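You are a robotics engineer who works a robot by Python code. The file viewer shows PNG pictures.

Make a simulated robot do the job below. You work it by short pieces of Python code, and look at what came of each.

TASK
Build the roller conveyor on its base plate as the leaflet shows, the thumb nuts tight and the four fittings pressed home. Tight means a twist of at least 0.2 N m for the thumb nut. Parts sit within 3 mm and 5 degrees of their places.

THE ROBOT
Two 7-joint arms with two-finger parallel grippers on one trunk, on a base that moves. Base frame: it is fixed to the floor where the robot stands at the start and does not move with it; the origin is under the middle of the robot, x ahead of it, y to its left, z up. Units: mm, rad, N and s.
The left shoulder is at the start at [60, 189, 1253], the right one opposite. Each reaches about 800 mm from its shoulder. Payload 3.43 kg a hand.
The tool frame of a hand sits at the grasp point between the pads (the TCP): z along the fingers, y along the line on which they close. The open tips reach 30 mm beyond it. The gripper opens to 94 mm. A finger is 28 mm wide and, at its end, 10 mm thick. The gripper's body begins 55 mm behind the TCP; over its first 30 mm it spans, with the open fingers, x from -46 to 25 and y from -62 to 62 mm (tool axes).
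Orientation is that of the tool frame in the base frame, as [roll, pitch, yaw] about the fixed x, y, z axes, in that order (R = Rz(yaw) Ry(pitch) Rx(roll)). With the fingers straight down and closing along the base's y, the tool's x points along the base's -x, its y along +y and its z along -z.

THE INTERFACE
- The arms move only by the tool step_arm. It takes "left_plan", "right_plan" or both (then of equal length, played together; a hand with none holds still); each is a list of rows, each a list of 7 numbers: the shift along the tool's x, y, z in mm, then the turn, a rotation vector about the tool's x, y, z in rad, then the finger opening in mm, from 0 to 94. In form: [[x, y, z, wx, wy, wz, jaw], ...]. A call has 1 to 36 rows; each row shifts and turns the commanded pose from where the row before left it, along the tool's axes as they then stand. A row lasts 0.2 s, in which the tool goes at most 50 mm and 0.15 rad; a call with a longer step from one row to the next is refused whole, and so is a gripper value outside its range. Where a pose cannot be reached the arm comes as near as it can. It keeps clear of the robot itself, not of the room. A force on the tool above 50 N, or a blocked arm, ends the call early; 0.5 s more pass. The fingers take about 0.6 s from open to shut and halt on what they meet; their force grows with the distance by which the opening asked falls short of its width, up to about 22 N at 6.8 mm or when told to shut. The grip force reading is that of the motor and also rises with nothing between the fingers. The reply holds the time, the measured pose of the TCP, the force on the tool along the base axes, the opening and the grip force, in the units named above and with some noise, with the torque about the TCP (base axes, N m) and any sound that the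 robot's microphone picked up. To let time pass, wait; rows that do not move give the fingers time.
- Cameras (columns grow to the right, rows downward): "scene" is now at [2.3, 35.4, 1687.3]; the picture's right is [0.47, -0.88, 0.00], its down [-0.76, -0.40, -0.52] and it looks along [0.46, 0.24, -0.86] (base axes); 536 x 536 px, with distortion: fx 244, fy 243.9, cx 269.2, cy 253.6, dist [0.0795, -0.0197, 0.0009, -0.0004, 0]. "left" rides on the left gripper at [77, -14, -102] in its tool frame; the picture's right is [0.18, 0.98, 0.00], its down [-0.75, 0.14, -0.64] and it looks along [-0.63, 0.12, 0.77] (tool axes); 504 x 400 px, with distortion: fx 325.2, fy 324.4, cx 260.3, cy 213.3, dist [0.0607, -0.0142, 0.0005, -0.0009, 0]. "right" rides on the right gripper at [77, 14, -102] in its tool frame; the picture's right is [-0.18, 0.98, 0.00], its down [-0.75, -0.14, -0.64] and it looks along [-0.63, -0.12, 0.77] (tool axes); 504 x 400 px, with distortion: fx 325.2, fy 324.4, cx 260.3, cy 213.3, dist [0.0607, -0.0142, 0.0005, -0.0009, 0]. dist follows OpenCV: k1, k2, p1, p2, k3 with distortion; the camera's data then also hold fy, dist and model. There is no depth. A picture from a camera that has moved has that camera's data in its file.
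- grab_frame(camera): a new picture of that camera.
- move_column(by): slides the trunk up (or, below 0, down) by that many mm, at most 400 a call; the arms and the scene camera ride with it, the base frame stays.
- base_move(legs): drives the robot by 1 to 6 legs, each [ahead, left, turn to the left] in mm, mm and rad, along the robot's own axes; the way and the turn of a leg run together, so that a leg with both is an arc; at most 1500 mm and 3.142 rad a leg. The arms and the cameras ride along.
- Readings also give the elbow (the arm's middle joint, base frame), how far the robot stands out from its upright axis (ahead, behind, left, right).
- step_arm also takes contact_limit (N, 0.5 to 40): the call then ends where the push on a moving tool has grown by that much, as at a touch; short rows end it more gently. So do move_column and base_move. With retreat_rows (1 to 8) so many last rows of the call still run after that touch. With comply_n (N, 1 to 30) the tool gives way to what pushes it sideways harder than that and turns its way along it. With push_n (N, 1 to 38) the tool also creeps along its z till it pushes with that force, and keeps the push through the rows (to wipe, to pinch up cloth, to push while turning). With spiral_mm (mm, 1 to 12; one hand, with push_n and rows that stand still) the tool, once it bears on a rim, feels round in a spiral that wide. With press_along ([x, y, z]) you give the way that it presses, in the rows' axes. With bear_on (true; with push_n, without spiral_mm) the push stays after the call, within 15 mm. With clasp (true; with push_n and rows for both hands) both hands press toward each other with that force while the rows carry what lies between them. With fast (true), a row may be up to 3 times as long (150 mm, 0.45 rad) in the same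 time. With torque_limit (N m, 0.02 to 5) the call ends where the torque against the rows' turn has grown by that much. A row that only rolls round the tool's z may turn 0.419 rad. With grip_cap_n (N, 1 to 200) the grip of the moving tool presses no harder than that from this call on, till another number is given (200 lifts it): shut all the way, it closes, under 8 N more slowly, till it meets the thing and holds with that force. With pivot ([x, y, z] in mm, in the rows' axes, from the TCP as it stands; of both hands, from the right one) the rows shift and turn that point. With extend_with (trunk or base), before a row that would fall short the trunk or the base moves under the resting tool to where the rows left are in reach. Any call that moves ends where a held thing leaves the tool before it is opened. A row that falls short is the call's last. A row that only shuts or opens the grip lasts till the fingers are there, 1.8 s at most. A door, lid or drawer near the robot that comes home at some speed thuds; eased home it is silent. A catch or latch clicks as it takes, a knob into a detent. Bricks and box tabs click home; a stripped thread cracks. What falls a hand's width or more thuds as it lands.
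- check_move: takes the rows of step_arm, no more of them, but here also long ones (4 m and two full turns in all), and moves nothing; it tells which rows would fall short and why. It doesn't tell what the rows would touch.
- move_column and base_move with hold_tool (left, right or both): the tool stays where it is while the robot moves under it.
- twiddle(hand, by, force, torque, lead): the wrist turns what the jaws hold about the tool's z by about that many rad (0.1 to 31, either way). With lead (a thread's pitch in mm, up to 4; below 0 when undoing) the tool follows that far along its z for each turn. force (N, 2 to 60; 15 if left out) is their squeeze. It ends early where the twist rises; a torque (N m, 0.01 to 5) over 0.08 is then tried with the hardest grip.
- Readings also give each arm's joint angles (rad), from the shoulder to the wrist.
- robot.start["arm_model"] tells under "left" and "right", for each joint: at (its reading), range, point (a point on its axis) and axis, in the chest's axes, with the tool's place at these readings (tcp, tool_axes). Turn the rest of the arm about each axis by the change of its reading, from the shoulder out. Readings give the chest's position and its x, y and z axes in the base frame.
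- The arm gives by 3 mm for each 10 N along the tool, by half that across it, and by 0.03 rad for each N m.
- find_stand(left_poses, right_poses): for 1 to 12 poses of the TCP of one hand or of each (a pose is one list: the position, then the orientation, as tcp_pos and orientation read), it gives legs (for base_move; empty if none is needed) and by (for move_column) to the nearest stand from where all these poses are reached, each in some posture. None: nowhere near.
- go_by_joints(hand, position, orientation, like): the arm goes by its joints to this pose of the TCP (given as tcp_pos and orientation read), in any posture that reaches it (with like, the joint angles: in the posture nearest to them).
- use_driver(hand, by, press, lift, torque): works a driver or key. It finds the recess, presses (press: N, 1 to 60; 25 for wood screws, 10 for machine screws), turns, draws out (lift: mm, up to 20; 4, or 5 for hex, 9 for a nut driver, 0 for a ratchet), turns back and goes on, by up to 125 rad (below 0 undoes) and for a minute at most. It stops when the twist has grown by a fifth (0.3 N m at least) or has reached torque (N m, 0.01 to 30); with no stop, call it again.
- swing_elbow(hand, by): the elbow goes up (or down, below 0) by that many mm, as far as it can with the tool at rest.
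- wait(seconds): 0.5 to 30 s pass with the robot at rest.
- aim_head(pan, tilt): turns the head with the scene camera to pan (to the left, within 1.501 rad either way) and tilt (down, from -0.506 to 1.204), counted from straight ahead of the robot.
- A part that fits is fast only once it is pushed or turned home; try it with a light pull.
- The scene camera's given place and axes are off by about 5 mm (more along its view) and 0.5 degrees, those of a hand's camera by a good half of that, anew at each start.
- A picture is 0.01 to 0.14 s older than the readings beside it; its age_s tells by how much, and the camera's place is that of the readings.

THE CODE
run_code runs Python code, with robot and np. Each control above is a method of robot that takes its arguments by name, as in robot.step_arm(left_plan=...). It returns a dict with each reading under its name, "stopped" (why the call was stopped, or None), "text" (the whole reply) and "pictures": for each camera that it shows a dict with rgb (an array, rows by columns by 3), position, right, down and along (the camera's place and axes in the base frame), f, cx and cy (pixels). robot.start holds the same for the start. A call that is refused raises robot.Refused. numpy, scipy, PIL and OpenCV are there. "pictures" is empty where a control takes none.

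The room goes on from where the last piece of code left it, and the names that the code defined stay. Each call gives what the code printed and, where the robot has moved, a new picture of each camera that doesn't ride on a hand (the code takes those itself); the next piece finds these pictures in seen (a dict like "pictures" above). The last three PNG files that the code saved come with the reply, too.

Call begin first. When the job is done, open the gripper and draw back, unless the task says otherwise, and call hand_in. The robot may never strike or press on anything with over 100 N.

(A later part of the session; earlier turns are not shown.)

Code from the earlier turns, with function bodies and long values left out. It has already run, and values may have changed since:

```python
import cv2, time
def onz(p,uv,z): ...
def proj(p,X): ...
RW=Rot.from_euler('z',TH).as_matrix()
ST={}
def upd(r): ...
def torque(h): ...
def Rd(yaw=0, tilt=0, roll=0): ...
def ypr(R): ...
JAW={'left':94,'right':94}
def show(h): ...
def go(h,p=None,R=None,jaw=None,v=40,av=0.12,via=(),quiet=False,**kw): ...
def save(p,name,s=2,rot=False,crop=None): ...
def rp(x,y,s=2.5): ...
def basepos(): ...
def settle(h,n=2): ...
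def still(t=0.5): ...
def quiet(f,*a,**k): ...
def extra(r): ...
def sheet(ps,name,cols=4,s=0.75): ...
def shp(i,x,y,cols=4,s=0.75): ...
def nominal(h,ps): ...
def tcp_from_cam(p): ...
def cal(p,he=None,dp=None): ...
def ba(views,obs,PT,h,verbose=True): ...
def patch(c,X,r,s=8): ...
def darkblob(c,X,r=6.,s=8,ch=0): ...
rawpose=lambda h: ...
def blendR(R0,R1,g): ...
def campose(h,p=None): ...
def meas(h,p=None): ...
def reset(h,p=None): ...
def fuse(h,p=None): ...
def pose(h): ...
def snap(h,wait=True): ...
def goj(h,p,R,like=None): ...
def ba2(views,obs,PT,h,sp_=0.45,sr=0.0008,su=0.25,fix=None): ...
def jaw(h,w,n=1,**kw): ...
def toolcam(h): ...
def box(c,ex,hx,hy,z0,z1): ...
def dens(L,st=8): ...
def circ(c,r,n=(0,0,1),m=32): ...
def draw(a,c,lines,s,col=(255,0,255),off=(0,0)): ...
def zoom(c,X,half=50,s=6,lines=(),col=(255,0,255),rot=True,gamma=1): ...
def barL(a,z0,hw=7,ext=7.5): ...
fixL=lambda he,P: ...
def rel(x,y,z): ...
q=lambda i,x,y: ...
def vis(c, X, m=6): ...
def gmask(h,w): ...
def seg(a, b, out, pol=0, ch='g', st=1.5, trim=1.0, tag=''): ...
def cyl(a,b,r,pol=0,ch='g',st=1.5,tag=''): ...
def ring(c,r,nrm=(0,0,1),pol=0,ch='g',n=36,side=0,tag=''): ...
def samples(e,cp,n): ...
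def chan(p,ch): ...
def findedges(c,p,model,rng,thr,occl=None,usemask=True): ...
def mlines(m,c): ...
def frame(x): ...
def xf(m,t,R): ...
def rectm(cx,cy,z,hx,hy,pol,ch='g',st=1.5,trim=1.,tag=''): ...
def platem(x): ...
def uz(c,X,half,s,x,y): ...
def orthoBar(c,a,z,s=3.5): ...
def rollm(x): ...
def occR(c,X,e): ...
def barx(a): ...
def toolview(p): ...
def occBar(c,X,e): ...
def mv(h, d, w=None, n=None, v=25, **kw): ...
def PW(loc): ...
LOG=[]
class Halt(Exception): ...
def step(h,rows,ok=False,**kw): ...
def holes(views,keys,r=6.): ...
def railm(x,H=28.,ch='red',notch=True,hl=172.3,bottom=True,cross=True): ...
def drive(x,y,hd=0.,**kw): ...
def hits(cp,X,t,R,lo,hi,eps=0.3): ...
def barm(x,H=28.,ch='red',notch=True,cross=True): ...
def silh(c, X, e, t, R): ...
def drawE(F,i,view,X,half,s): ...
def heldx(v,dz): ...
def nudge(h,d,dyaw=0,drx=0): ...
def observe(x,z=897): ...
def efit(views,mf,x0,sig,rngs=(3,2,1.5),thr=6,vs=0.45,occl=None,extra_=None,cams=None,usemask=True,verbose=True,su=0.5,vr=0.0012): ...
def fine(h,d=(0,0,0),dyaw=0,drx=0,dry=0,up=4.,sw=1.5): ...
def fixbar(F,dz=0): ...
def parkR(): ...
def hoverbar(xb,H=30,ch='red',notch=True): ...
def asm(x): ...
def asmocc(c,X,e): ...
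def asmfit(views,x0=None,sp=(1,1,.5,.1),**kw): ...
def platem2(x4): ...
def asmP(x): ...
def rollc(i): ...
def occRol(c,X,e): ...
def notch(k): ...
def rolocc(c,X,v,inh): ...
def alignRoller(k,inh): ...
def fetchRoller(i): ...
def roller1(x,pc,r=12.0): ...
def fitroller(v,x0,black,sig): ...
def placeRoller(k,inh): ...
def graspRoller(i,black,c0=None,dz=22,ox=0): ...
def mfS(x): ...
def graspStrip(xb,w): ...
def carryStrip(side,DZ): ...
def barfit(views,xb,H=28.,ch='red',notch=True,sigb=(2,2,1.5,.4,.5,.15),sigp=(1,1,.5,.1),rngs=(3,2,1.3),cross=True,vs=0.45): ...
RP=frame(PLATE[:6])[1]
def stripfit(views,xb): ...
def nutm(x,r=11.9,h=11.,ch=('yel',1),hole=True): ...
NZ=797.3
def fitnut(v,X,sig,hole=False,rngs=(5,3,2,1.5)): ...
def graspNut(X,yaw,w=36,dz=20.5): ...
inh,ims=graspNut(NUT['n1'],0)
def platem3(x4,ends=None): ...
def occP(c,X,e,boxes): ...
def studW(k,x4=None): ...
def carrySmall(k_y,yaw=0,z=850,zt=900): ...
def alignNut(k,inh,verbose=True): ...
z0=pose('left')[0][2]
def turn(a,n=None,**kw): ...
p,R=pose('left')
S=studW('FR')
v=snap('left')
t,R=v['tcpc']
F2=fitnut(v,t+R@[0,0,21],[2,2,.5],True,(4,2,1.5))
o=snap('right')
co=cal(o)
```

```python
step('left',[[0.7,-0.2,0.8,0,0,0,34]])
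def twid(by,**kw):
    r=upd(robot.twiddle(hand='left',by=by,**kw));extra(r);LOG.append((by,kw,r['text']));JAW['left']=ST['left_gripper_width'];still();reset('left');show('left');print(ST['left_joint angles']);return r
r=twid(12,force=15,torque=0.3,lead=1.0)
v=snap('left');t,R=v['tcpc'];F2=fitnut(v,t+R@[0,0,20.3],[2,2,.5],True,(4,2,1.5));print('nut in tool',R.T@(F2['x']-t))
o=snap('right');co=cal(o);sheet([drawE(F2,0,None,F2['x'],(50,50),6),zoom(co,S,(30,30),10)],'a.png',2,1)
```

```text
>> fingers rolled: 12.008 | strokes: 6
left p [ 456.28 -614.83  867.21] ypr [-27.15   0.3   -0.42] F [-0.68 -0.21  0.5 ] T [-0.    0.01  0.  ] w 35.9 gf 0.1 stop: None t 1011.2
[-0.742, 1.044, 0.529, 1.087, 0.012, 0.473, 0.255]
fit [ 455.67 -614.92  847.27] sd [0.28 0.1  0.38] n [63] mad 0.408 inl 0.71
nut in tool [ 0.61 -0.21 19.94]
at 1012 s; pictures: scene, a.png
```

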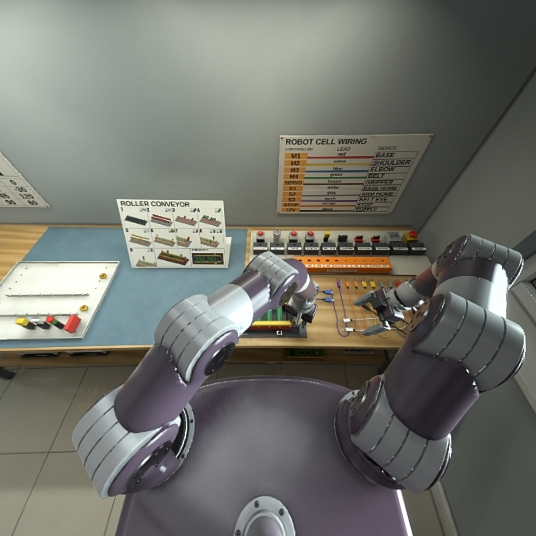

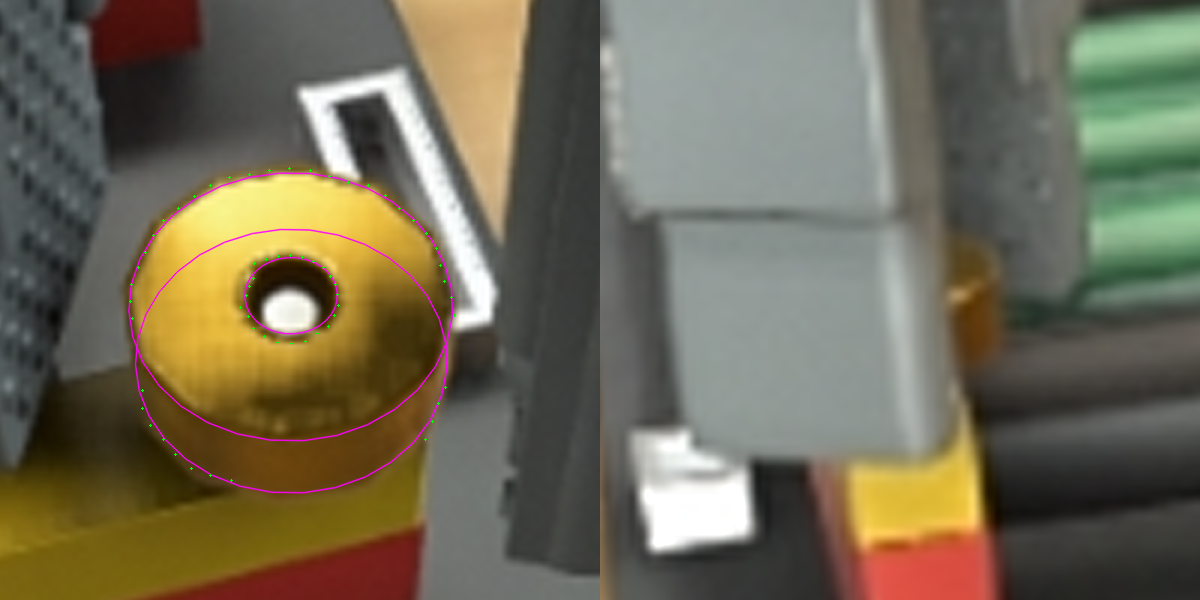

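```python
r=twid(28,force=15,torque=0.3,lead=1.0)
v=snap('left');t,R=v['tcpc'];F2=fitnut(v,t+R@[0,0,20.3],[2,2,.5],True,(4,2,1.5));print('nut in tool',R.T@(F2['x']-t))
o=snap('right');co=cal(o);sheet([drawE(F2,0,None,F2['x'],(50,50),6),zoom(co,S,(30,30),10)],'a.png',2,1)
```

```text
>> fingers rolled: 10.926 | strokes: 6 | stopped: it turns too hard, or the strokes slip, at about 0.20 N m
left p [ 455.37 -615.51  863.95] ypr [-125.26    0.36   -0.06] F [0.27 0.31 0.6 ] T [-0.   -0.02  0.  ] w 35.4 gf 0.0 stop: None t 1054.0
[-0.742, 1.052, 0.522, 1.086, 0.012, 0.48, -1.456]
fit [ 455.53 -615.65  843.7 ] sd [0.13 0.27 0.42] n [44] mad 0.395 inl 0.7
nut in tool [ 0.11  0.21 20.25]
at 1055 s; pictures: scene, a.png
```

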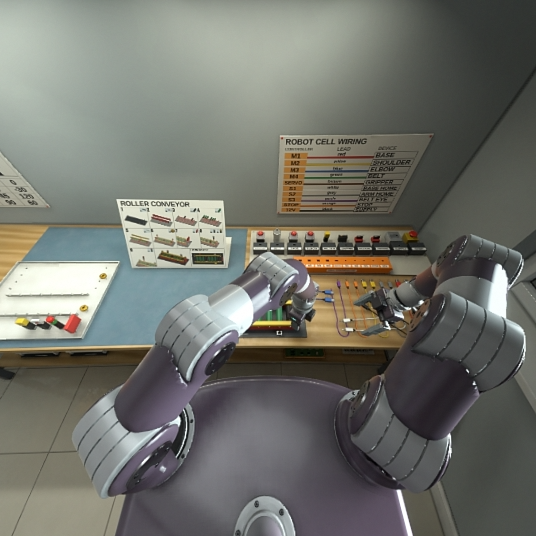

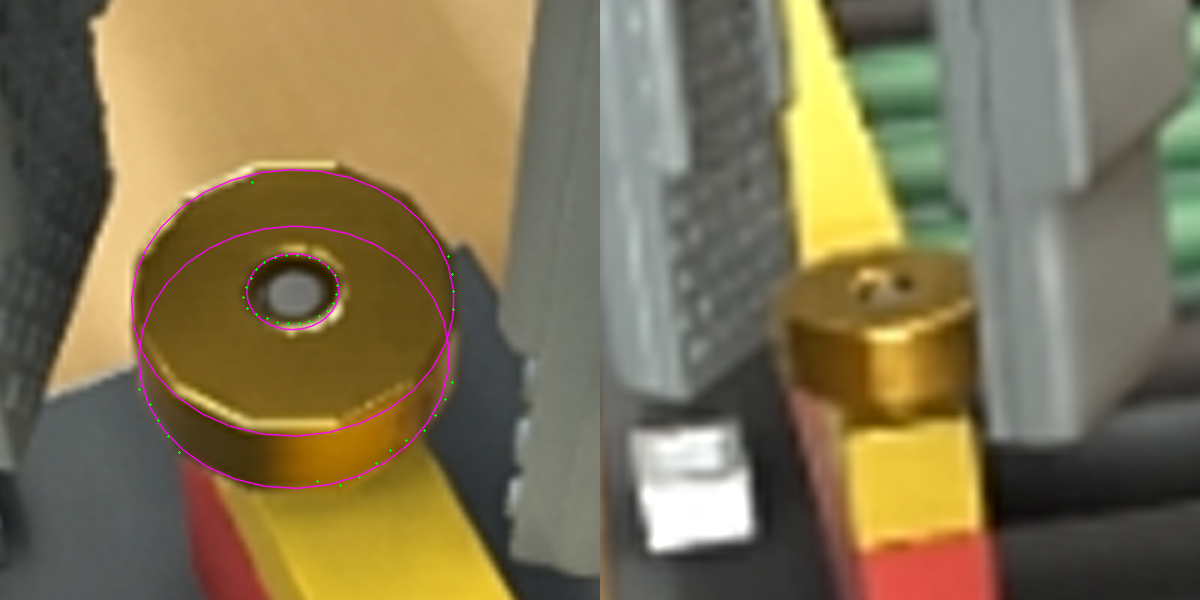

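```python
def tq(n=4):
    T=[];Fs=[]
    for i in range(n):
        upd(robot.wait(seconds=0.5));T.append(torque('left'));Fs.append(RW.T@np.array(ST['left_mean force']))
    return np.mean(T,0),np.mean(Fs,0)
go('left',None,RP@Rd(-60));show('left')
T0,F0=tq(6);print('zero',T0,F0)
jaw('left',0,grip_cap_n=200);T,Fm=tq();print('closed',T,Fm,ST['left_gripper_width'],ST['left_grasp_force'])
g=[snap('left',False)]
for i in range(14):
    r=step('left',[[0,0,0,0,0,0.035,0]]);T,Fm=tq(3);print(i,round(ypr(rawpose('left')[1])[0],1),'Tz',round(T[2]-T0[2],3),Fm,ST['left_gripper_width'],ST['left_grasp_force'])
    if i%4==3: g.append(snap('left',False))
    if abs(T[2]-T0[2])>0.3: break
sheet([zoom(toolview(v),(0,0,22),(45,45),4) for v in g],'a.png',4,1)
```

```text
left p [ 455.63 -615.27  864.76] ypr [-60.02  -0.34   0.37] F [-0.91  1.5   0.  ] T [ 0.01 -0.   -0.01] w 35.4 gf 0.1 stop: None t 1057.4
left p [ 455.63 -615.27  864.76] ypr [-60.02  -0.34   0.37] F [-0.91  1.5   0.  ] T [ 0.01 -0.   -0.01] w 35.4 gf 0.1 stop: None t 1057.4
zero [-0.01  0.    0.02] [-0.09 -0.   -0.09]
closed [-0.03  0.04 -0.01] [-1.59 -0.68  0.1 ] 23.8 21.9
   (pose re-synced)
0 -61.7 Tz 0.032 [-0.11 -0.61  2.66] 23.8 21.7
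1 -63.9 Tz 0.022 [0.3  0.08 2.74] 23.4 22.3
   (pose re-synced)
2 -65.9 Tz 0.005 [-0.03 -0.57  2.8 ] 23.6 22.3
3 -68.1 Tz -0.062 [-0.14  0.84 -0.05] 23.4 22.1
   (pose re-synced)
4 -70.1 Tz -0.038 [0.15 0.35 2.73] 23.2 22.4
5 -72.1 Tz -0.042 [0.31 0.35 0.32] 22.7 22.3
6 -74.1 Tz 0.005 [ 0.22 -0.21  0.06] 22.6 22.6
7 -76.1 Tz 0.055 [0.82 2.52 0.21] 22.7 22.1
8 -77.9 Tz 0.045 [0.35 0.01 0.05] 22.7 21.9
9 -79.8 Tz 0.048 [ 0.46 -0.27  0.05] 22.7 21.7
10 -82.0 Tz 0.055 [ 0.06 -0.23  0.05] 22.7 22.5
11 -83.9 Tz 0.048 [ 0.28 -0.27  0.01] 22.7 22.0
12 -85.9 Tz 0.042 [ 0.32 -0.27  0.28] 22.1 21.6
13 -87.9 Tz 0.055 [ 0.03 -0.38  0.12] 22.1 22.1
at 1090 s; pictures: scene, a.png
```

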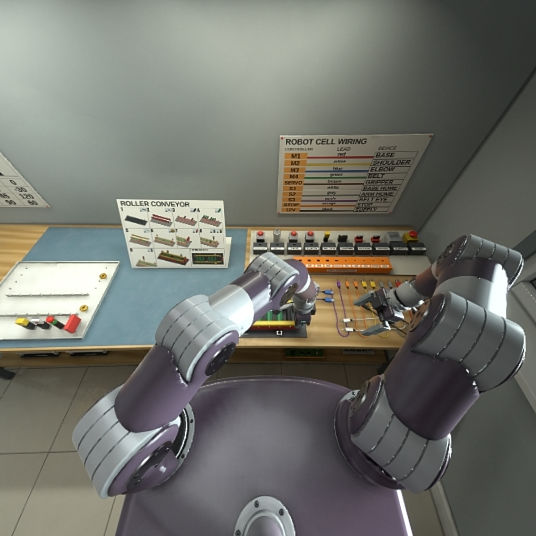

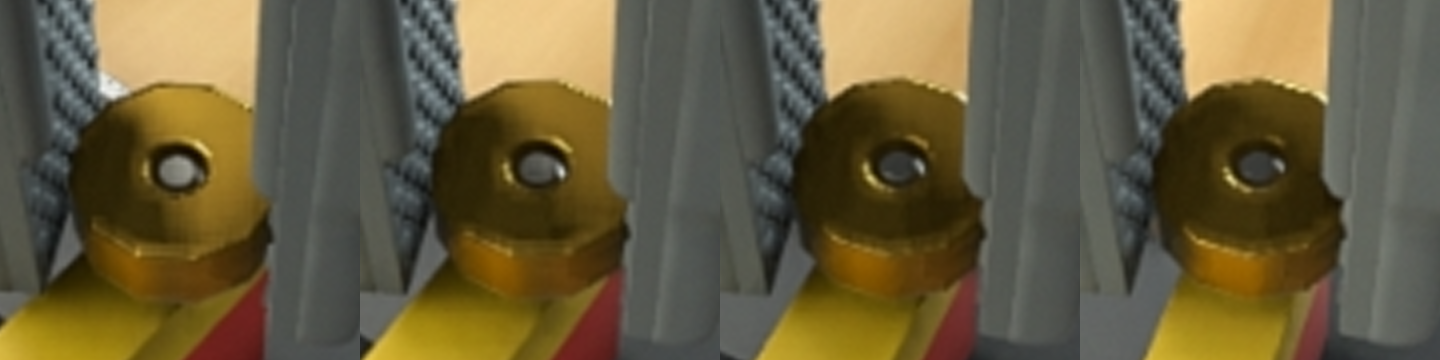

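```python
import inspect
for l in LOG[-40:]:
    if not isinstance(l[0],list):
        print(l[0],l[1],l[2][:900]);print('--')
print(LOG[-1][0],LOG[-1][1],LOG[-1][2])
vl=snap('left');vr=snap('right')
X=studW('FR')
sheet([zoom(vl,X,(70,60),5),zoom(vr,X,(70,60),5)],'a.png',2,1)
print(tq(4))
```

```text
12 {'force': 15, 'torque': 0.3, 'lead': 1.0} t: 1010.7
left_tcp_pos: [689.5, -331.3, 867.2]
left_orientation: [-3.135, 0.004, -3.129]
left_force: [-0.3, 0.9, -0.2]
left_mean force: [0.11, -0.23, 0.19]
left_torque: [0.0, -0.01, -0.03]
left_gripper_width: 35.9
left_grasp_force: 0.0
left_joint angles: [-0.742, 1.044, 0.529, 1.087, 0.012, 0.473, 0.255]
left_elbow: [536.2, -288.0, 1294.5]
right_tcp_pos: [775.0, -529.1, 930.2]
right_orientation: [-3.141, 0.522, -1.08]
right_force: [0.8, 0.8, -0.1]
right_mean force: [0.02, -0.13, -0.2]
right_torque: [0.02, -0.04, 0.05]
right_gripper_width: 93.8
right_grasp_force: 0.1
right_joint angles: [0.661, 0.749, 0.724, 1.286, 0.574, 0.806, -2.726]
right_elbow: [689.9, -594.9, 1344.1]
trunk travel left (down, up): [-823.0, 167.0]
robot x, y, heading: [280.0, -408.8, 0.484]
stands out: [450.0, 250.0, 279.0, 496.0]
chest position: [285.9, -410.6, 1250.3]
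chest axes: [[0.8842, 0.4671, -0.0017], [-0.4671
--
28 {'force': 15, 'torque': 0.3, 'lead': 1.0} t: 1053.5
left_tcp_pos: [689.9, -332.5, 863.7]
left_orientation: [3.141, 0.005, 1.44]
left_force: [1.1, -0.2, -0.4]
left_mean force: [-0.09, -0.09, -0.11]
left_torque: [0.01, -0.01, -0.01]
left_gripper_width: 35.4
left_grasp_force: 0.1
left_joint angles: [-0.742, 1.052, 0.522, 1.086, 0.012, 0.48, -1.456]
left_elbow: [536.5, -288.4, 1294.0]
right_tcp_pos: [775.0, -529.1, 930.2]
right_orientation: [-3.141, 0.522, -1.08]
right_force: [0.6, 0.4, 0.2]
right_mean force: [-0.15, -0.03, -0.1]
right_torque: [0.0, -0.01, -0.02]
right_gripper_width: 93.8
right_grasp_force: 0.0
right_joint angles: [0.661, 0.749, 0.724, 1.286, 0.574, 0.806, -2.726]
right_elbow: [689.9, -594.9, 1344.1]
trunk travel left (down, up): [-823.0, 167.0]
robot x, y, heading: [280.0, -408.8, 0.484]
stands out: [450.0, 250.0, 279.0, 496.0]
chest position: [285.9, -410.7, 1250.3]
chest axes: [[0.8842, 0.467, -0.0017], [-0.467, 
--
[[0, 0, 0, 0, 0, 0.035, 0]] {} t: 1088.6
left_tcp_pos: [688.1, -331.4, 864.9]
left_orientation: [3.14, 0.0, 2.102]
left_force: [0.8, -0.6, -0.6]
left_torque: [0.0, -0.01, 0.22]
left_gripper_width: 22.1
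left_grasp_force: 22.2
left_joint angles: [-0.745, 1.052, 0.52, 1.086, -0.005, 0.48, -0.778]
left_elbow: [533.5, -288.5, 1294.4]
right_tcp_pos: [775.0, -529.1, 930.2]
right_orientation: [-3.141, 0.522, -1.08]
right_force: [1.0, -0.2, -0.7]
right_torque: [0.02, 0.02, -0.01]
right_gripper_width: 93.8
right_grasp_force: 0.2
right_joint angles: [0.661, 0.749, 0.724, 1.286, 0.574, 0.806, -2.726]
right_elbow: [690.2, -593.4, 1348.8]
left joints allow a turn about the tool's z of: [2.094, -3.665]
trunk travel left (down, up): [-823.0, 167.0]
robot x, y, heading: [280.0, -408.8, 0.484]
stands out: [449.0, 250.0, 279.0, 496.0]
chest position: [286.0, -410.7, 1250.3]
chest axes: [[0.8842, 0.4671, -0.0017], [-0.4671, 0.8842, 0.0018], [0.0024, -0.0008, 1.0]]
head pan, tilt: [0.002, 0.902]
(array([-0.06, -0.09,  0.06]), array([ 0.2 , -0.36,  0.47]))
at 1093 s; pictures: scene, a.png
```

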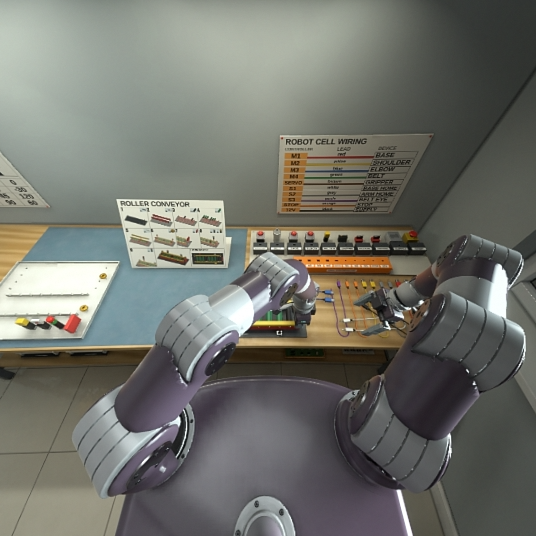

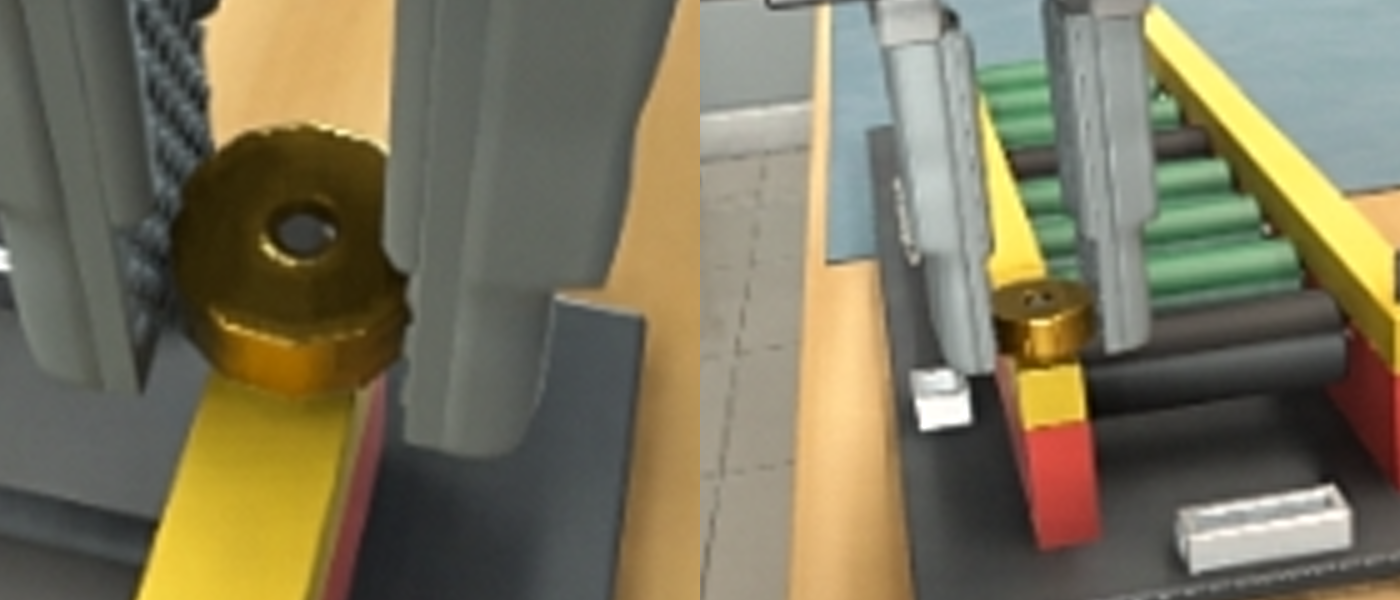

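```python
import re
jaw('left',34)
S=studW('FR');print(S)
go('left',[S[0],S[1],864.6],Rd(-30),av=0.14)
v=snap('left');F=fitnut(v,[S[0],S[1],S[2]+0.1],[1.5,1.5,.3],True,(3,2,1.5));print(F['x'],F['x']-v['tcpc'][0])
sheet([drawE(F,0,None,F['x'],(60,60),5),zoom(v,F['x'],(60,60),5)],'a.png',2,1)
print(tq(4))
```

```text
[ 455.52 -615.21  843.82]
   (pose re-synced)
left p [ 456.22 -614.97  864.48] ypr [-30.65  -0.11   0.07] F [ 0.21 -0.45 -0.1 ] T [0.   0.01 0.05] w 34.3 gf 0.0 stop: None t 1095.7
fit [ 455.85 -614.56  844.09] sd [0.21 0.09 0.27] n [58] mad 0.399 inl 0.67
[ 455.85 -614.56  844.09] [ -0.32   0.52 -20.31]
(array([ 0.01, -0.  ,  0.  ]), array([ 0.08, -0.06, -0.06]))
at 1098 s; pictures: scene, a.png
```

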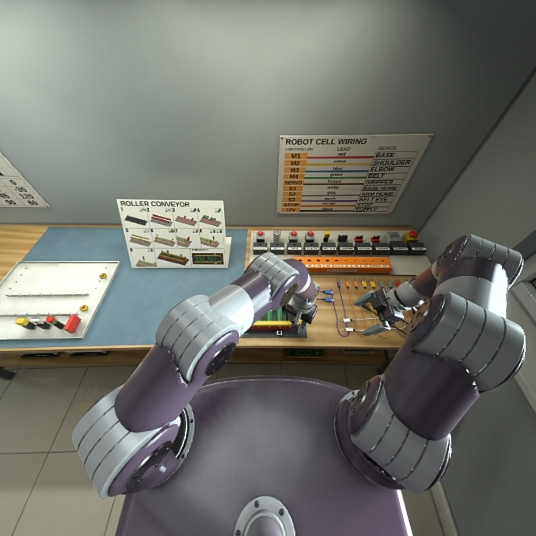

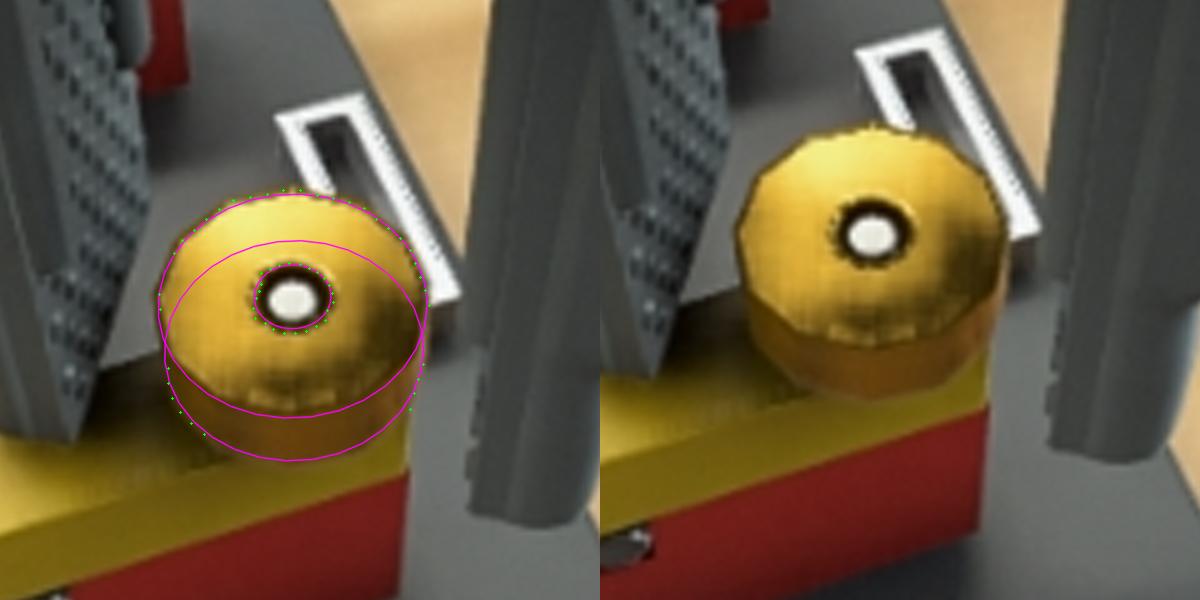

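```python
def nuttop(v,X,half=16,s=14):
    g=np.arange(-half,half,1/s);U,V=np.meshgrid(g,g)
    P=np.stack([X[0]-V,X[1]-U,np.full_like(U,X[2])],-1).reshape(-1,3)
    uv=proj(v,P).reshape(len(g),len(g),2).astype(np.float32)
    return cv2.remap(v['rgb'],uv[...,0],uv[...,1],cv2.INTER_CUBIC)
v0=v;X0=F['x'].copy()
mv('left',[-0.3,0.5,0]);jaw('left',0,grip_cap_n=200);still();show('left');print(tq(2))
r=step('left',[[0,0,0,0,0,0.03,0]]*24,torque_limit=0.25);show('left');print(r['text'][r['text'].find('head pan'):])
print(tq(1),tq(1))
jaw('left',34);reset('left');go('left',[X0[0],X0[1],864.6],Rd(-30),av=0.14)
v1=snap('left');F=fitnut(v1,X0,[1.5,1.5,.3],True,(3,2,1.5));print(F['x'])
sheet([nuttop(v0,X0),nuttop(v1,F['x'])],'a.png',2,1)
```

```text
left p [ 455.92 -614.47  864.48] ypr [-30.65  -0.11   0.07] F [0.78 0.83 0.6 ] T [-0.03 -0.01 -0.04] w 23.5 gf 22.2 stop: None t 1099.6
(array([ 0.02, -0.  , -0.01]), array([0.85, 1.31, 0.05]))
  >> stopped in row 17 (left hand): the torque grew by the amount asked; the commanded pose is now the measured one
left p [ 455.95 -613.91  864.83] ypr [-56.75  -0.17   0.03] F [ 0.77 -1.76  0.6 ] T [ 0.01 -0.09 -0.09] w 22.4 gf 21.9 stop: stopped in row 17 (left hand): the torque grew by the amount asked; the commanded pose is now the measured one t 1105.2
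head pan, tilt: [0.002, 0.902]
stopped in row 17 (left hand): the torque grew by the amount asked; the commanded pose is now the measured one
(array([-0.03, -0.06, -0.03]), array([-0.13, -0.03,  0.02])) (array([-0.01, -0.05, -0.03]), array([ 0.05, -0.05,  0.47]))
left p [ 456.04 -615.3   865.35] ypr [-29.93   0.1   -0.08] F [0.45 0.21 0.7 ] T [0.03 0.02 0.02] w 34.6 gf 0.1 stop: None t 1108.4
fit [ 455.27 -614.91  844.21] sd [0.22 0.09 0.28] n [59] mad 0.398 inl 0.61
[ 455.27 -614.91  844.21]
at 1109 s; pictures: scene, a.png
```

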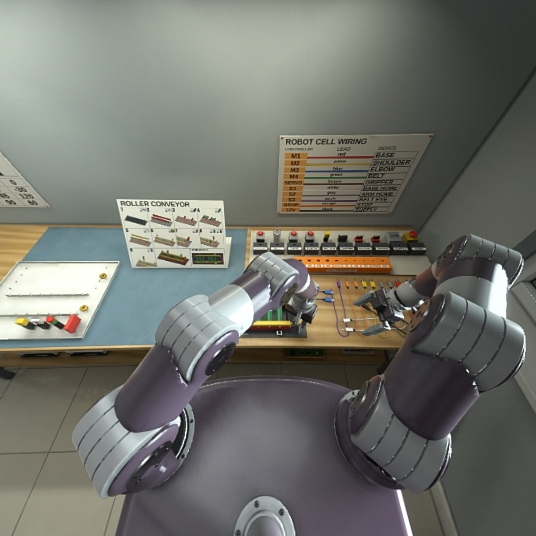

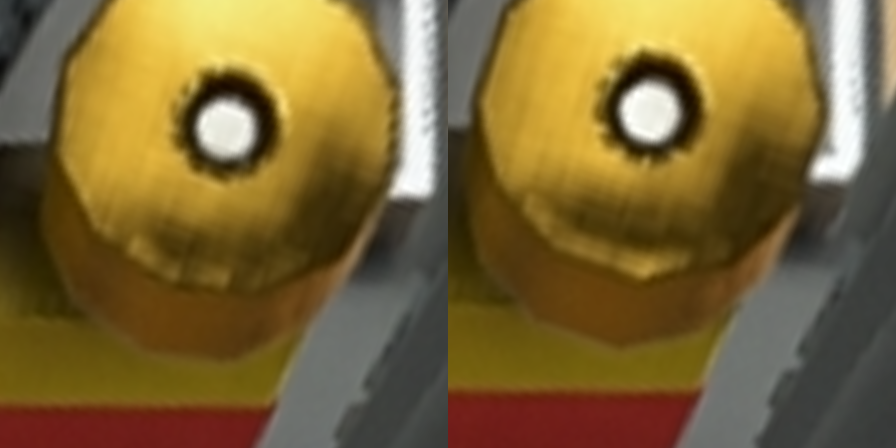

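```python
from scipy.ndimage import map_coordinates, gaussian_filter
from scipy.optimize import minimize
def nutphase(v,X,show_=True):
    s=14;half=16
    im=nuttop(cal(v),X,half,s).astype(float)
    G=[gaussian_filter(im[...,c],2.0) for c in range(3)]
    def score(cx,cy,R,ph):
        a=np.radians(ph+30*np.arange(13));C=np.stack([cx+R*np.cos(a),cy+R*np.sin(a)],1)
        t=np.linspace(0.03,0.97,8)[None,:,None];P=(C[:-1,None]*(1-t)+C[1:,None]*t).reshape(-1,2)
        an=np.radians(ph+15+30*np.arange(12));N=np.repeat(np.stack([np.cos(an),np.sin(an)],1),8,0)
        def smp(Q): return np.stack([map_coordinates(g,[(half-Q[:,0])*s,(half-Q[:,1])*s],order=1,mode='nearest') for g in G],1)
        d=np.linalg.norm(smp(P+N*.25)-smp(P-N*.25),axis=1)
        return np.mean(np.sqrt(d+1))
    res=[]
    for ph in np.arange(0,30,3.):
        o=minimize(lambda x:-score(x[0],x[1],x[2],ph),[0,0,12.2],method='Nelder-Mead',options=dict(xatol=.02,fatol=1e-3,initial_simplex=np.array([[0,0,12.2],[.4,0,12.2],[0,.4,12.2],[0,0,12.5]])))
        res.append((-o.fun,ph,o.x))
    sc=np.array([r[0] for r in res]);z=np.sum((sc-sc.mean())*np.exp(1j*np.radians(np.arange(0,30,3.)*12)));ph=np.degrees(np.angle(z))/12%30
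    x=max(res,key=lambda r:r[0])[2]
    out=im.astype(np.uint8).copy()
    for a in np.radians(ph+30*np.arange(12)):
        q=x[:2]+(x[2]+1)*np.array([np.cos(a),np.sin(a)]);cv2.circle(out,(int((half-q[1])*s),int((half-q[0])*s)),3,(255,0,255),-1)
    print('phase %.1f amp %.2f'%(ph,abs(z)/5),x.round(2));return ph,out
p0,i0=nutphase(v0,X0);p1,i1=nutphase(v1,F['x']);sheet([i0,i1],'a.png',2,1)
```

```text
phase 11.1 amp 0.29 [-0.17 -0.24 12.16]
phase 26.4 amp 0.28 [-0.16 -0.29 12.17]
at 1109 s; pictures: a.png
```

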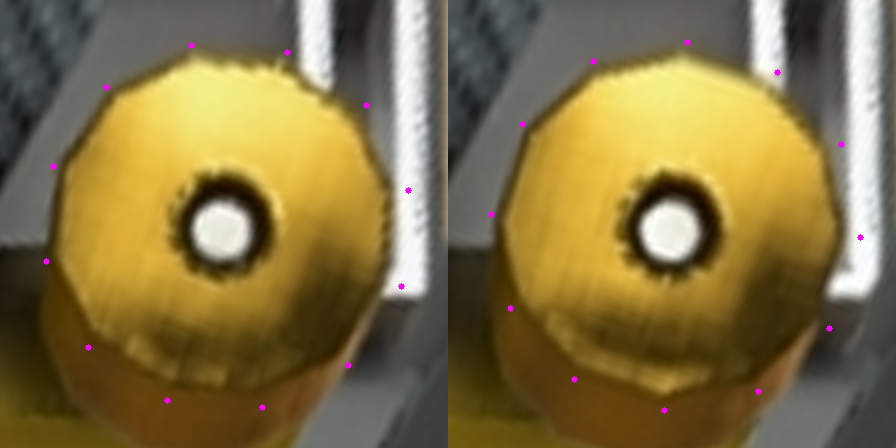

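```python
def tighten(X,ph,lim,a=0.72,yaw0=-30,z=864.6,da=0.03):
    yaw=yaw0+((ph+15-yaw0)%30)
    go('left',[X[0],X[1],z],Rd(yaw),av=0.14,quiet=True)
    jaw('left',0,grip_cap_n=200);still();show('left');y0=ypr(pose('left')[1])[0]
    r=step('left',[[0,0,0,0,0,da,0]]*int(round(a/da)),torque_limit=lim);show('left');y1=ypr(pose('left')[1])[0]
    jaw('left',34);reset('left');go('left',[X[0],X[1],z],Rd(yaw0),av=0.14,quiet=True)
    v=snap('left');F=fitnut(v,X,[1.5,1.5,.3],True,(3,2,1.5));p,im=nutphase(v,F['x'])
    print('hand turned %.1f, nut turned %.1f (mod 30)'%(y0-y1,(ph-p)%30),'stopped' if r['stopped'] else 'NO STOP')
    return p,im,F['x'],bool(r['stopped'])
p2,i2,Xn,s_=tighten(np.array([455.5,-614.9,844.2]),p1,0.32);sheet([i1,i2],'a.png',2,1)
```

```text
left p [ 455.64 -615.22  864.57] ypr [-18.59  -0.02   0.04] F [0.97 1.41 0.5 ] T [0.06 0.   0.02] w 23.2 gf 21.9 stop: None t 1110.6
left p [ 455.56 -615.31  864.57] ypr [-59.82   0.1   -0.  ] F [0.1 0.4 2.8] T [ 0.03 -0.01  0.01] w 23.4 gf 22.0 stop: None t 1116.5
fit [ 455.62 -615.03  844.27] sd [0.2  0.08 0.27] n [60] mad 0.36 inl 0.75
phase 16.0 amp 0.23 [-0.2  -0.37 12.22]
hand turned 41.2, nut turned 10.4 (mod 30) NO STOP
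at 1119 s; pictures: scene, a.png
```

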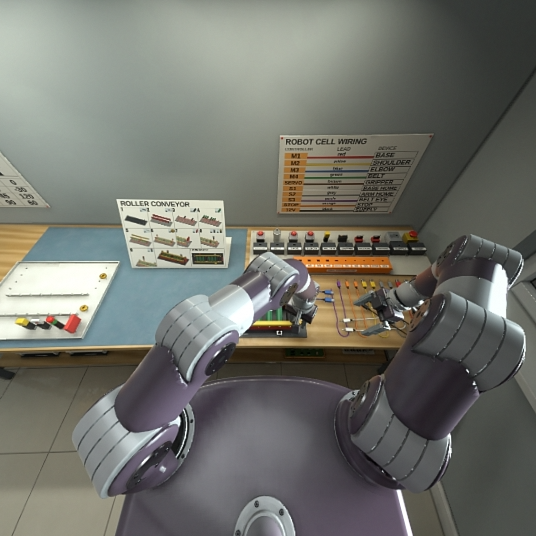

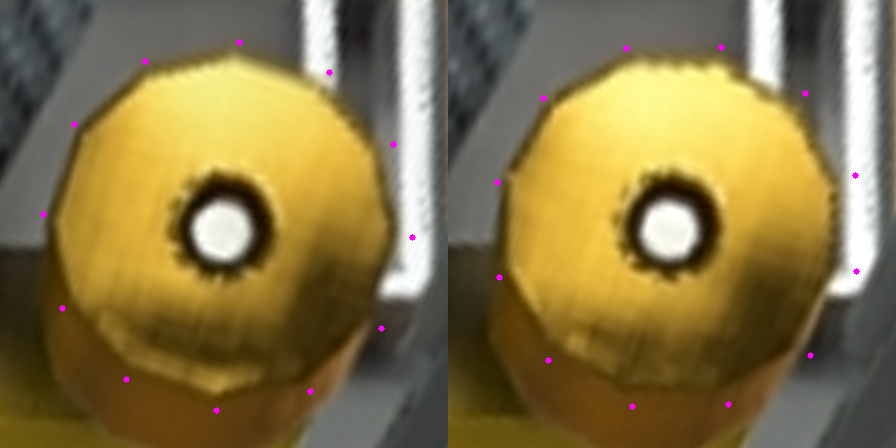

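```python
def tighten2(X,ph,n=7,da=0.035,yaw0=-30,z=864.6,off=0):
    yaw=yaw0+((ph+15+off-yaw0)%30)
    go('left',[X[0],X[1],z],Rd(yaw),av=0.14,quiet=True)
    jaw('left',0,grip_cap_n=200);still();y0=ypr(pose('left')[1])[0];print('w',ST['left_gripper_width'],'yaw',y0)
    for i in range(n):
        step('left',[[0,0,0,0,0,da,0]]);print('  %.1f'%(y0-ypr(rawpose('left')[1])[0]),torque('left').round(2),(RW.T@np.array(ST['left_force'])).round(1),ST['left_gripper_width'])
    y1=ypr(pose('left')[1])[0]
    jaw('left',34);reset('left');go('left',[X[0],X[1],z],Rd(yaw0),av=0.14,quiet=True)
    v=snap('left');F=fitnut(v,X,[1.5,1.5,.3],True,(3,2,1.5));p,im=nutphase(v,F['x'])
    print('hand turned %.1f, nut turned %.1f (mod 30)'%(y0-y1,(ph-p+5)%30-5))
    return p,im,F['x']
p3,i3,Xn=tighten2(np.array([455.5,-614.9,844.2]),p2);p4,i4,Xn=tighten2(np.array([455.5,-614.9,844.2]),p3);sheet([i2,i3,i4],'a.png',3,1)
```

```text
w 23.0 yaw -29.01063626278416
   (pose re-synced)
  1.4 [-0.01 -0.1   0.25] [3.4 1.1 1.1] 23.1
   (pose re-synced)
  3.7 [ 0.05 -0.01  0.17] [ 0.8 -0.4  0.9] 22.9
  5.4 [-0.01 -0.05  0.18] [ 0.4 -0.8 -0.3] 22.9
  7.6 [-0.04 -0.01  0.26] [-0.1 -0.6 -0.5] 22.9
  9.5 [ 0.01 -0.03  0.26] [-1.2  0.6  2.9] 22.9
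  11.6 [ 0.03 -0.06  0.22] [-0.3  0.1  2.8] 23.2
  13.5 [ 0.02 -0.01  0.22] [ 0.3 -0.1  0.3] 23.5
fit [ 455.58 -614.63  844.3 ] sd [0.2  0.09 0.27] n [62] mad 0.411 inl 0.71
phase 4.9 amp 0.21 [-0.3  -0.08 11.98]
hand turned 13.5, nut turned 11.1 (mod 30)
   (pose re-synced)
w 24.0 yaw -10.018954931258268
   (pose re-synced)
  1.8 [ 0.06 -0.01  0.08] [0.4 2.  0.2] 24.4
  3.5 [0.05 0.07 0.12] [-0.6  1.   0.8] 24.2
  5.6 [ 0.07 -0.01  0.11] [0.3 3.4 2.8] 24.2
  7.9 [0.03 0.03 0.08] [-1.1  3.2 -0.5] 23.9
  9.8 [0.12 0.01 0.11] [-0.4  2.2  0.7] 23.8
  11.7 [0.08 0.   0.06] [ 0.2  3.3 -0.6] 23.5
   (pose re-synced)
  14.2 [ 0.16 -0.06  0.03] [ 2.4  3.9 -0.4] 23.0
fit [ 455.01 -615.22  844.28] sd [0.19 0.09 0.27] n [62] mad 0.351 inl 0.77
phase 5.1 amp 0.25 [-0.29 -0.14 12.04]
hand turned 14.1, nut turned -0.2 (mod 30)
at 1132 s; pictures: scene, a.png
```

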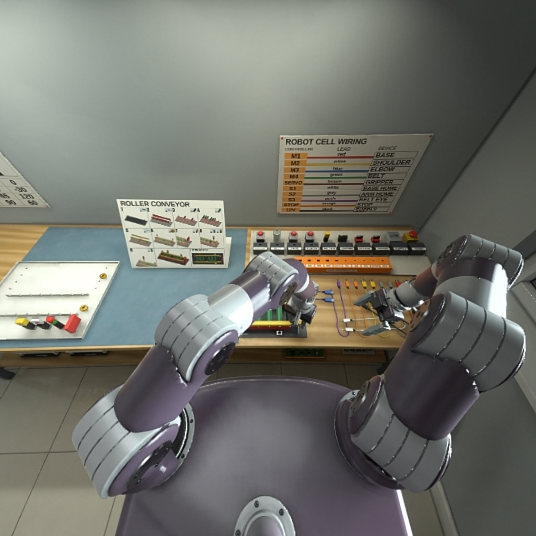

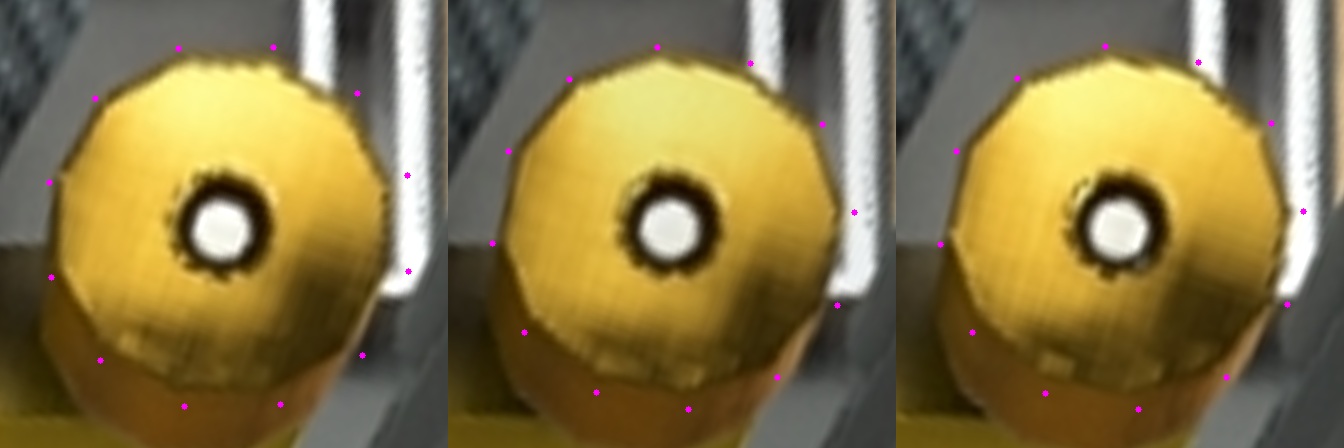

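```python
def tighten3(X,ph,n=30,da=0.05,yaw=0,z=864.6,yaw0=-30,verbose=True):
    go('left',[X[0],X[1],z],Rd(yaw),av=0.14,quiet=True)
    jaw('left',0,grip_cap_n=200);still();y0=ypr(rawpose('left')[1])[0];print('w',ST['left_gripper_width'],'yaw',y0);L=[]
    for i in range(n):
        step('left',[[0,0,0,0,0,da,0]]);T=torque('left');Fo=RW.T@np.array(ST['left_force']);L.append((y0-ypr(rawpose('left')[1])[0],T[2],ST['left_gripper_width'],np.linalg.norm(Fo)))
        if T[2]>0.38 or np.linalg.norm(Fo)>10: break
    print(' | '.join('%.0f %.2f w%.1f f%.0f'%l for l in L))
    jaw('left',34);reset('left');go('left',[X[0],X[1],z],Rd(yaw0),av=0.14,quiet=True)
    v=snap('left');F=fitnut(v,X,[1.5,1.5,.3],True,(3,2,1.5));p,im=nutphase(v,F['x'])
    print('nut turned %.1f (mod 30)'%((ph-p+5)%30-5))
    return p,im,F['x']
p5,i5,Xn=tighten3(np.array([455.4,-615.0,844.2]),p4,n=34,yaw=-10)
```

```text
w 23.8 yaw -10.050100644894046
   (pose re-synced)
   (pose re-synced)
   (pose re-synced)
3 0.14 w23.8 f2 | 5 0.10 w23.8 f2 | 8 0.10 w24.0 f2 | 11 0.03 w23.8 f2 | 14 0.02 w23.3 f4 | 17 -0.01 w23.1 f3 | 20 -0.08 w22.9 f3 | 22 0.12 w22.8 f3 | 25 0.20 w22.4 f3 | 28 0.22 w22.4 f4 | 31 0.29 w22.4 f4 | 34 0.28 w22.4 f5 | 37 0.26 w22.4 f3 | 39 0.29 w22.4 f3 | 42 0.31 w22.4 f1 | 45 0.31 w22.4 f3 | 48 0.34 w22.4 f1 | 50 0.35 w22.4 f1 | 54 0.27 w22.6 f1 | 56 0.32 w22.6 f1 | 59 0.41 w22.6 f1
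   (pose re-synced)
fit [ 454.79 -615.08  844.34] sd [0.2  0.09 0.27] n [56] mad 0.416 inl 0.68
phase 4.4 amp 0.21 [-0.37 -0.05 11.98]
nut turned 0.7 (mod 30)
at 1148 s; pictures: scene
```

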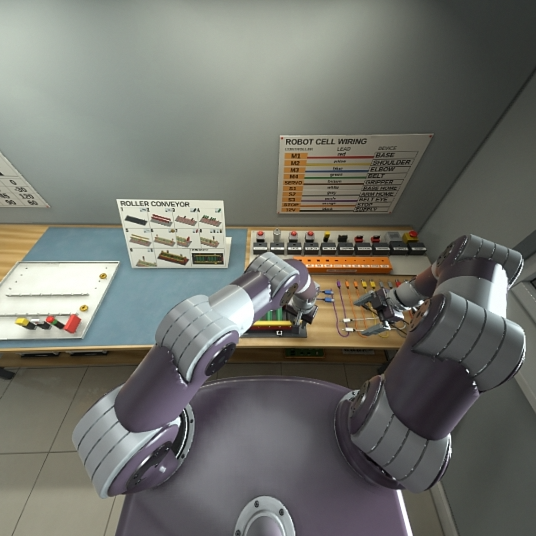

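```python
print([l[2][l[2].find('sound'):][:80] for l in LOG[-120:] if 'sound' in l[2]])
mv('left',[0,0,50],v=15);go('left',(470,-400,930),Rd(0),jaw=36,via=[((460,-600,930),Rd(0))])
go('right',(440,-830,990),Rd(90,0));go('right',rel(280,-440,1000),Rd(0));print(ST['right_joint angles'],ST['left_joint angles'])
```

```text
[]
left p [ 469.97 -400.28  930.01] ypr [-0.09  0.08 -0.07] F [0.36 0.04 0.5 ] T [-0.01  0.03 -0.02] w 35.5 gf 0.0 stop: None t 1151.9
right p [ 440.01 -829.31  990.03] ypr [90.02 -0.06 -0.03] F [-0.39  0.77  0.1 ] T [ 0.02 -0.02  0.  ] w 93.8 gf 0.1 stop: None t 1153.3
right p [ 337.26 -933.06 1000.13] ypr [ 0.08  0.04 -0.  ] F [-0.86 -0.34  0.1 ] T [-0.   -0.02  0.01] w 93.8 gf 0.0 stop: None t 1157.0
[0.86, 0.314, 0.749, 1.735, 0.007, 0.342, -0.867] [-0.26, 0.609, 0.714, 1.543, 0.007, 0.272, 0.25]
at 1157 s; pictures: scene
```

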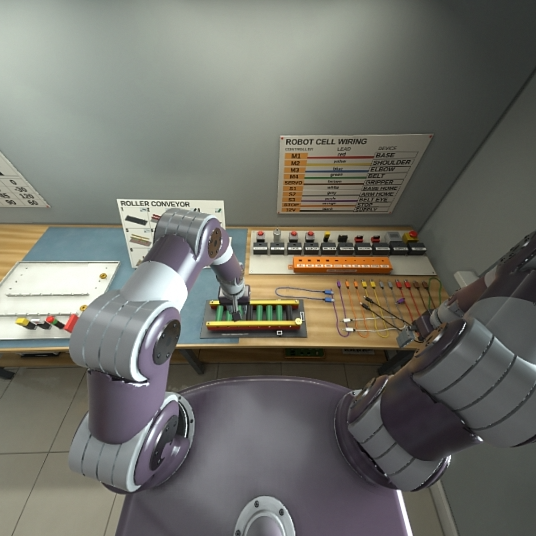

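```python
go('left',rel(430,245,950),Rd(0));drive(110,-45)
go('left',(545.8,204.1,900),Rd(0),jaw=36)
v=snap('left');save(v,'a.png',2.5,True)
F=fitnut(v,np.array([545.8,204.1,NZ]),[3,3,.1],True);print(F['x'])
```

```text
left p [ 487.69 -246.95  950.1 ] ypr [-0.05  0.04 -0.06] F [1.09 0.78 0.9 ] T [ 0.01 -0.    0.02] w 35.5 gf 0.1 stop: None t 1158.4
base [111.38 -43.89] 0.69 None 1162.1
left p [545.8  204.25 899.56] ypr [ 0.11  0.07 -0.09] F [-0.19 -0.58  0.9 ] T [-0.02 -0.02  0.  ] w 35.5 gf 0.0 stop: None t 1163.0
fit [546.34 203.38 797.32] sd [0.09 0.09 0.1 ] n [72] mad 0.419 inl 0.76
[546.34 203.38 797.32]
at 1163 s; pictures: scene, a.png
```

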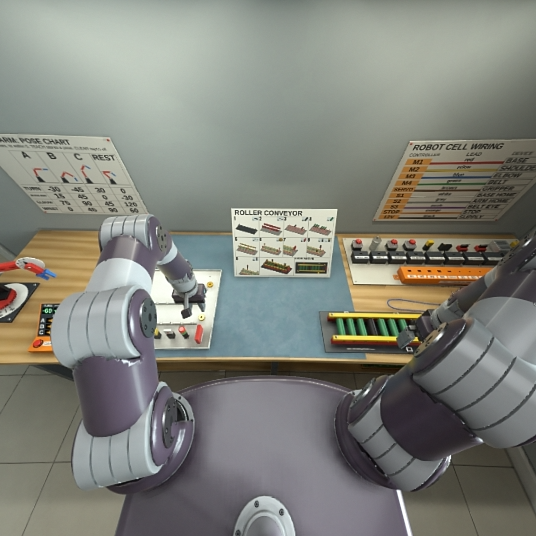

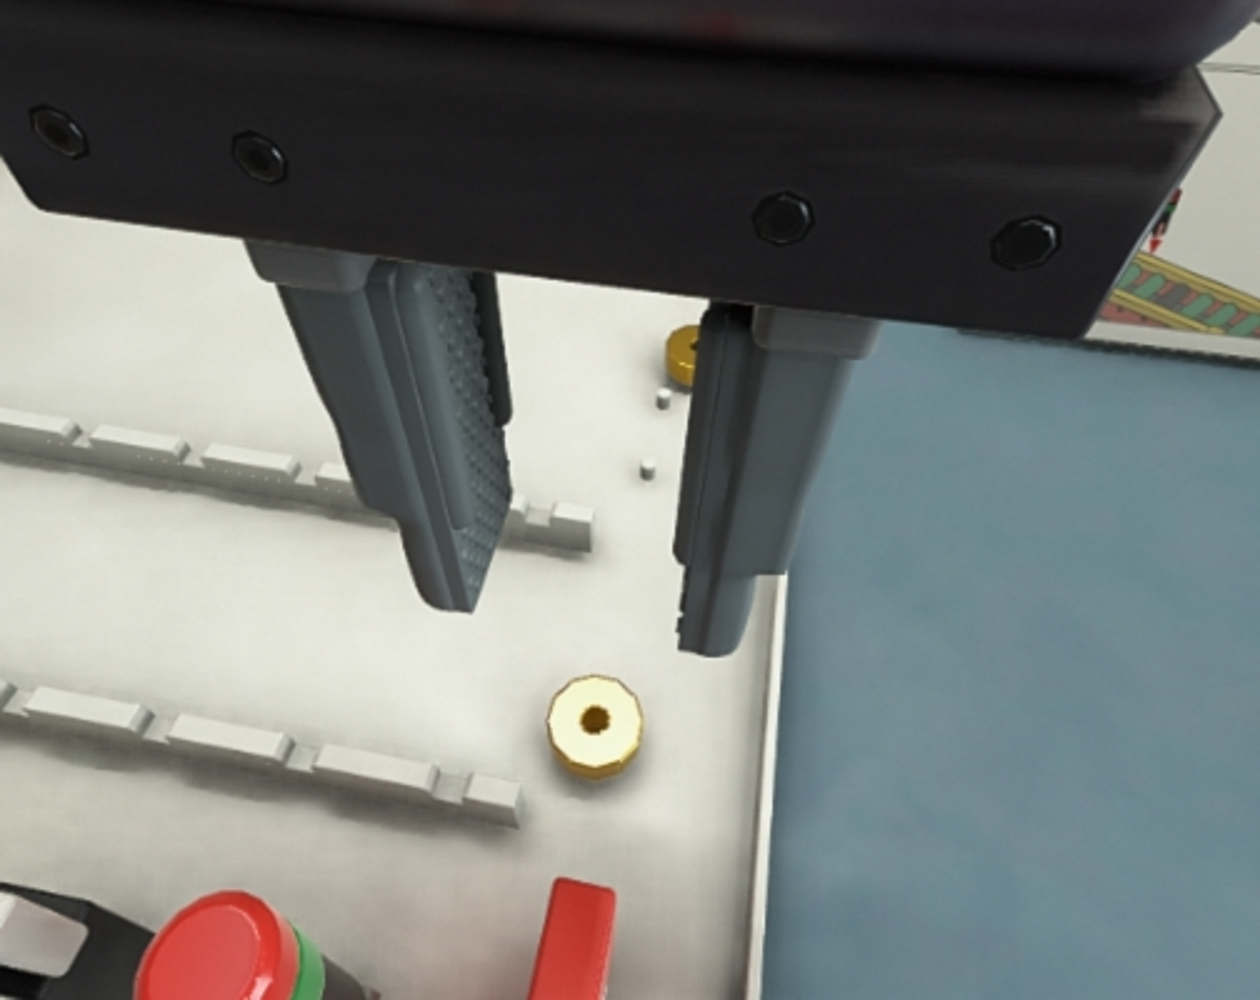

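```python
print(onz(cal(v),rp(520,790),793),onz(cal(v),rp(520,825),784.3))
inh,ims=graspNut(F['x'],-45);sheet(ims,'a.png',2,1)
```

```text
[526.97 218.44 793.  ] [521.43 217.59 784.3 ]
left p [546.37 203.79 837.94] ypr [-44.94  -0.01   0.08] F [-0.7   0.82 -0.3 ] T [0.01 0.02 0.01] w 35.5 gf 0.1 stop: None t 1166.5
fit [546.17 204.15 797.32] sd [0.08 0.07 0.1 ] n [72] mad 0.297 inl 0.79
nut - tcp [ -0.19   0.25 -40.77]
fit [545.55 204.08 797.31] sd [0.08 0.07 0.1 ] n [72] mad 0.316 inl 0.81
nut - tcp [ -0.35   0.12 -33.65]
left p [545.82 204.25 817.85] ypr [-44.91   0.01   0.12] F [ 0.33 -1.08 -0.3 ] T [-0.02 -0.01 -0.04] w 22.5 gf 21.6 stop: None t 1171.0
left p [545.97 204.13 847.7 ] ypr [-44.91  -0.04   0.1 ] F [ 0.89 -0.02  0.  ] T [-0.02 -0.04  0.  ] w 22.5 gf 22.2 stop: None t 1173.4
fit [545.82 204.14 827.17] sd [0.15 0.1  0.22] n [46] mad 0.275 inl 0.78
in hand [ 0.15 -0.2  20.46]
at 1173 s; pictures: scene, a.png
```

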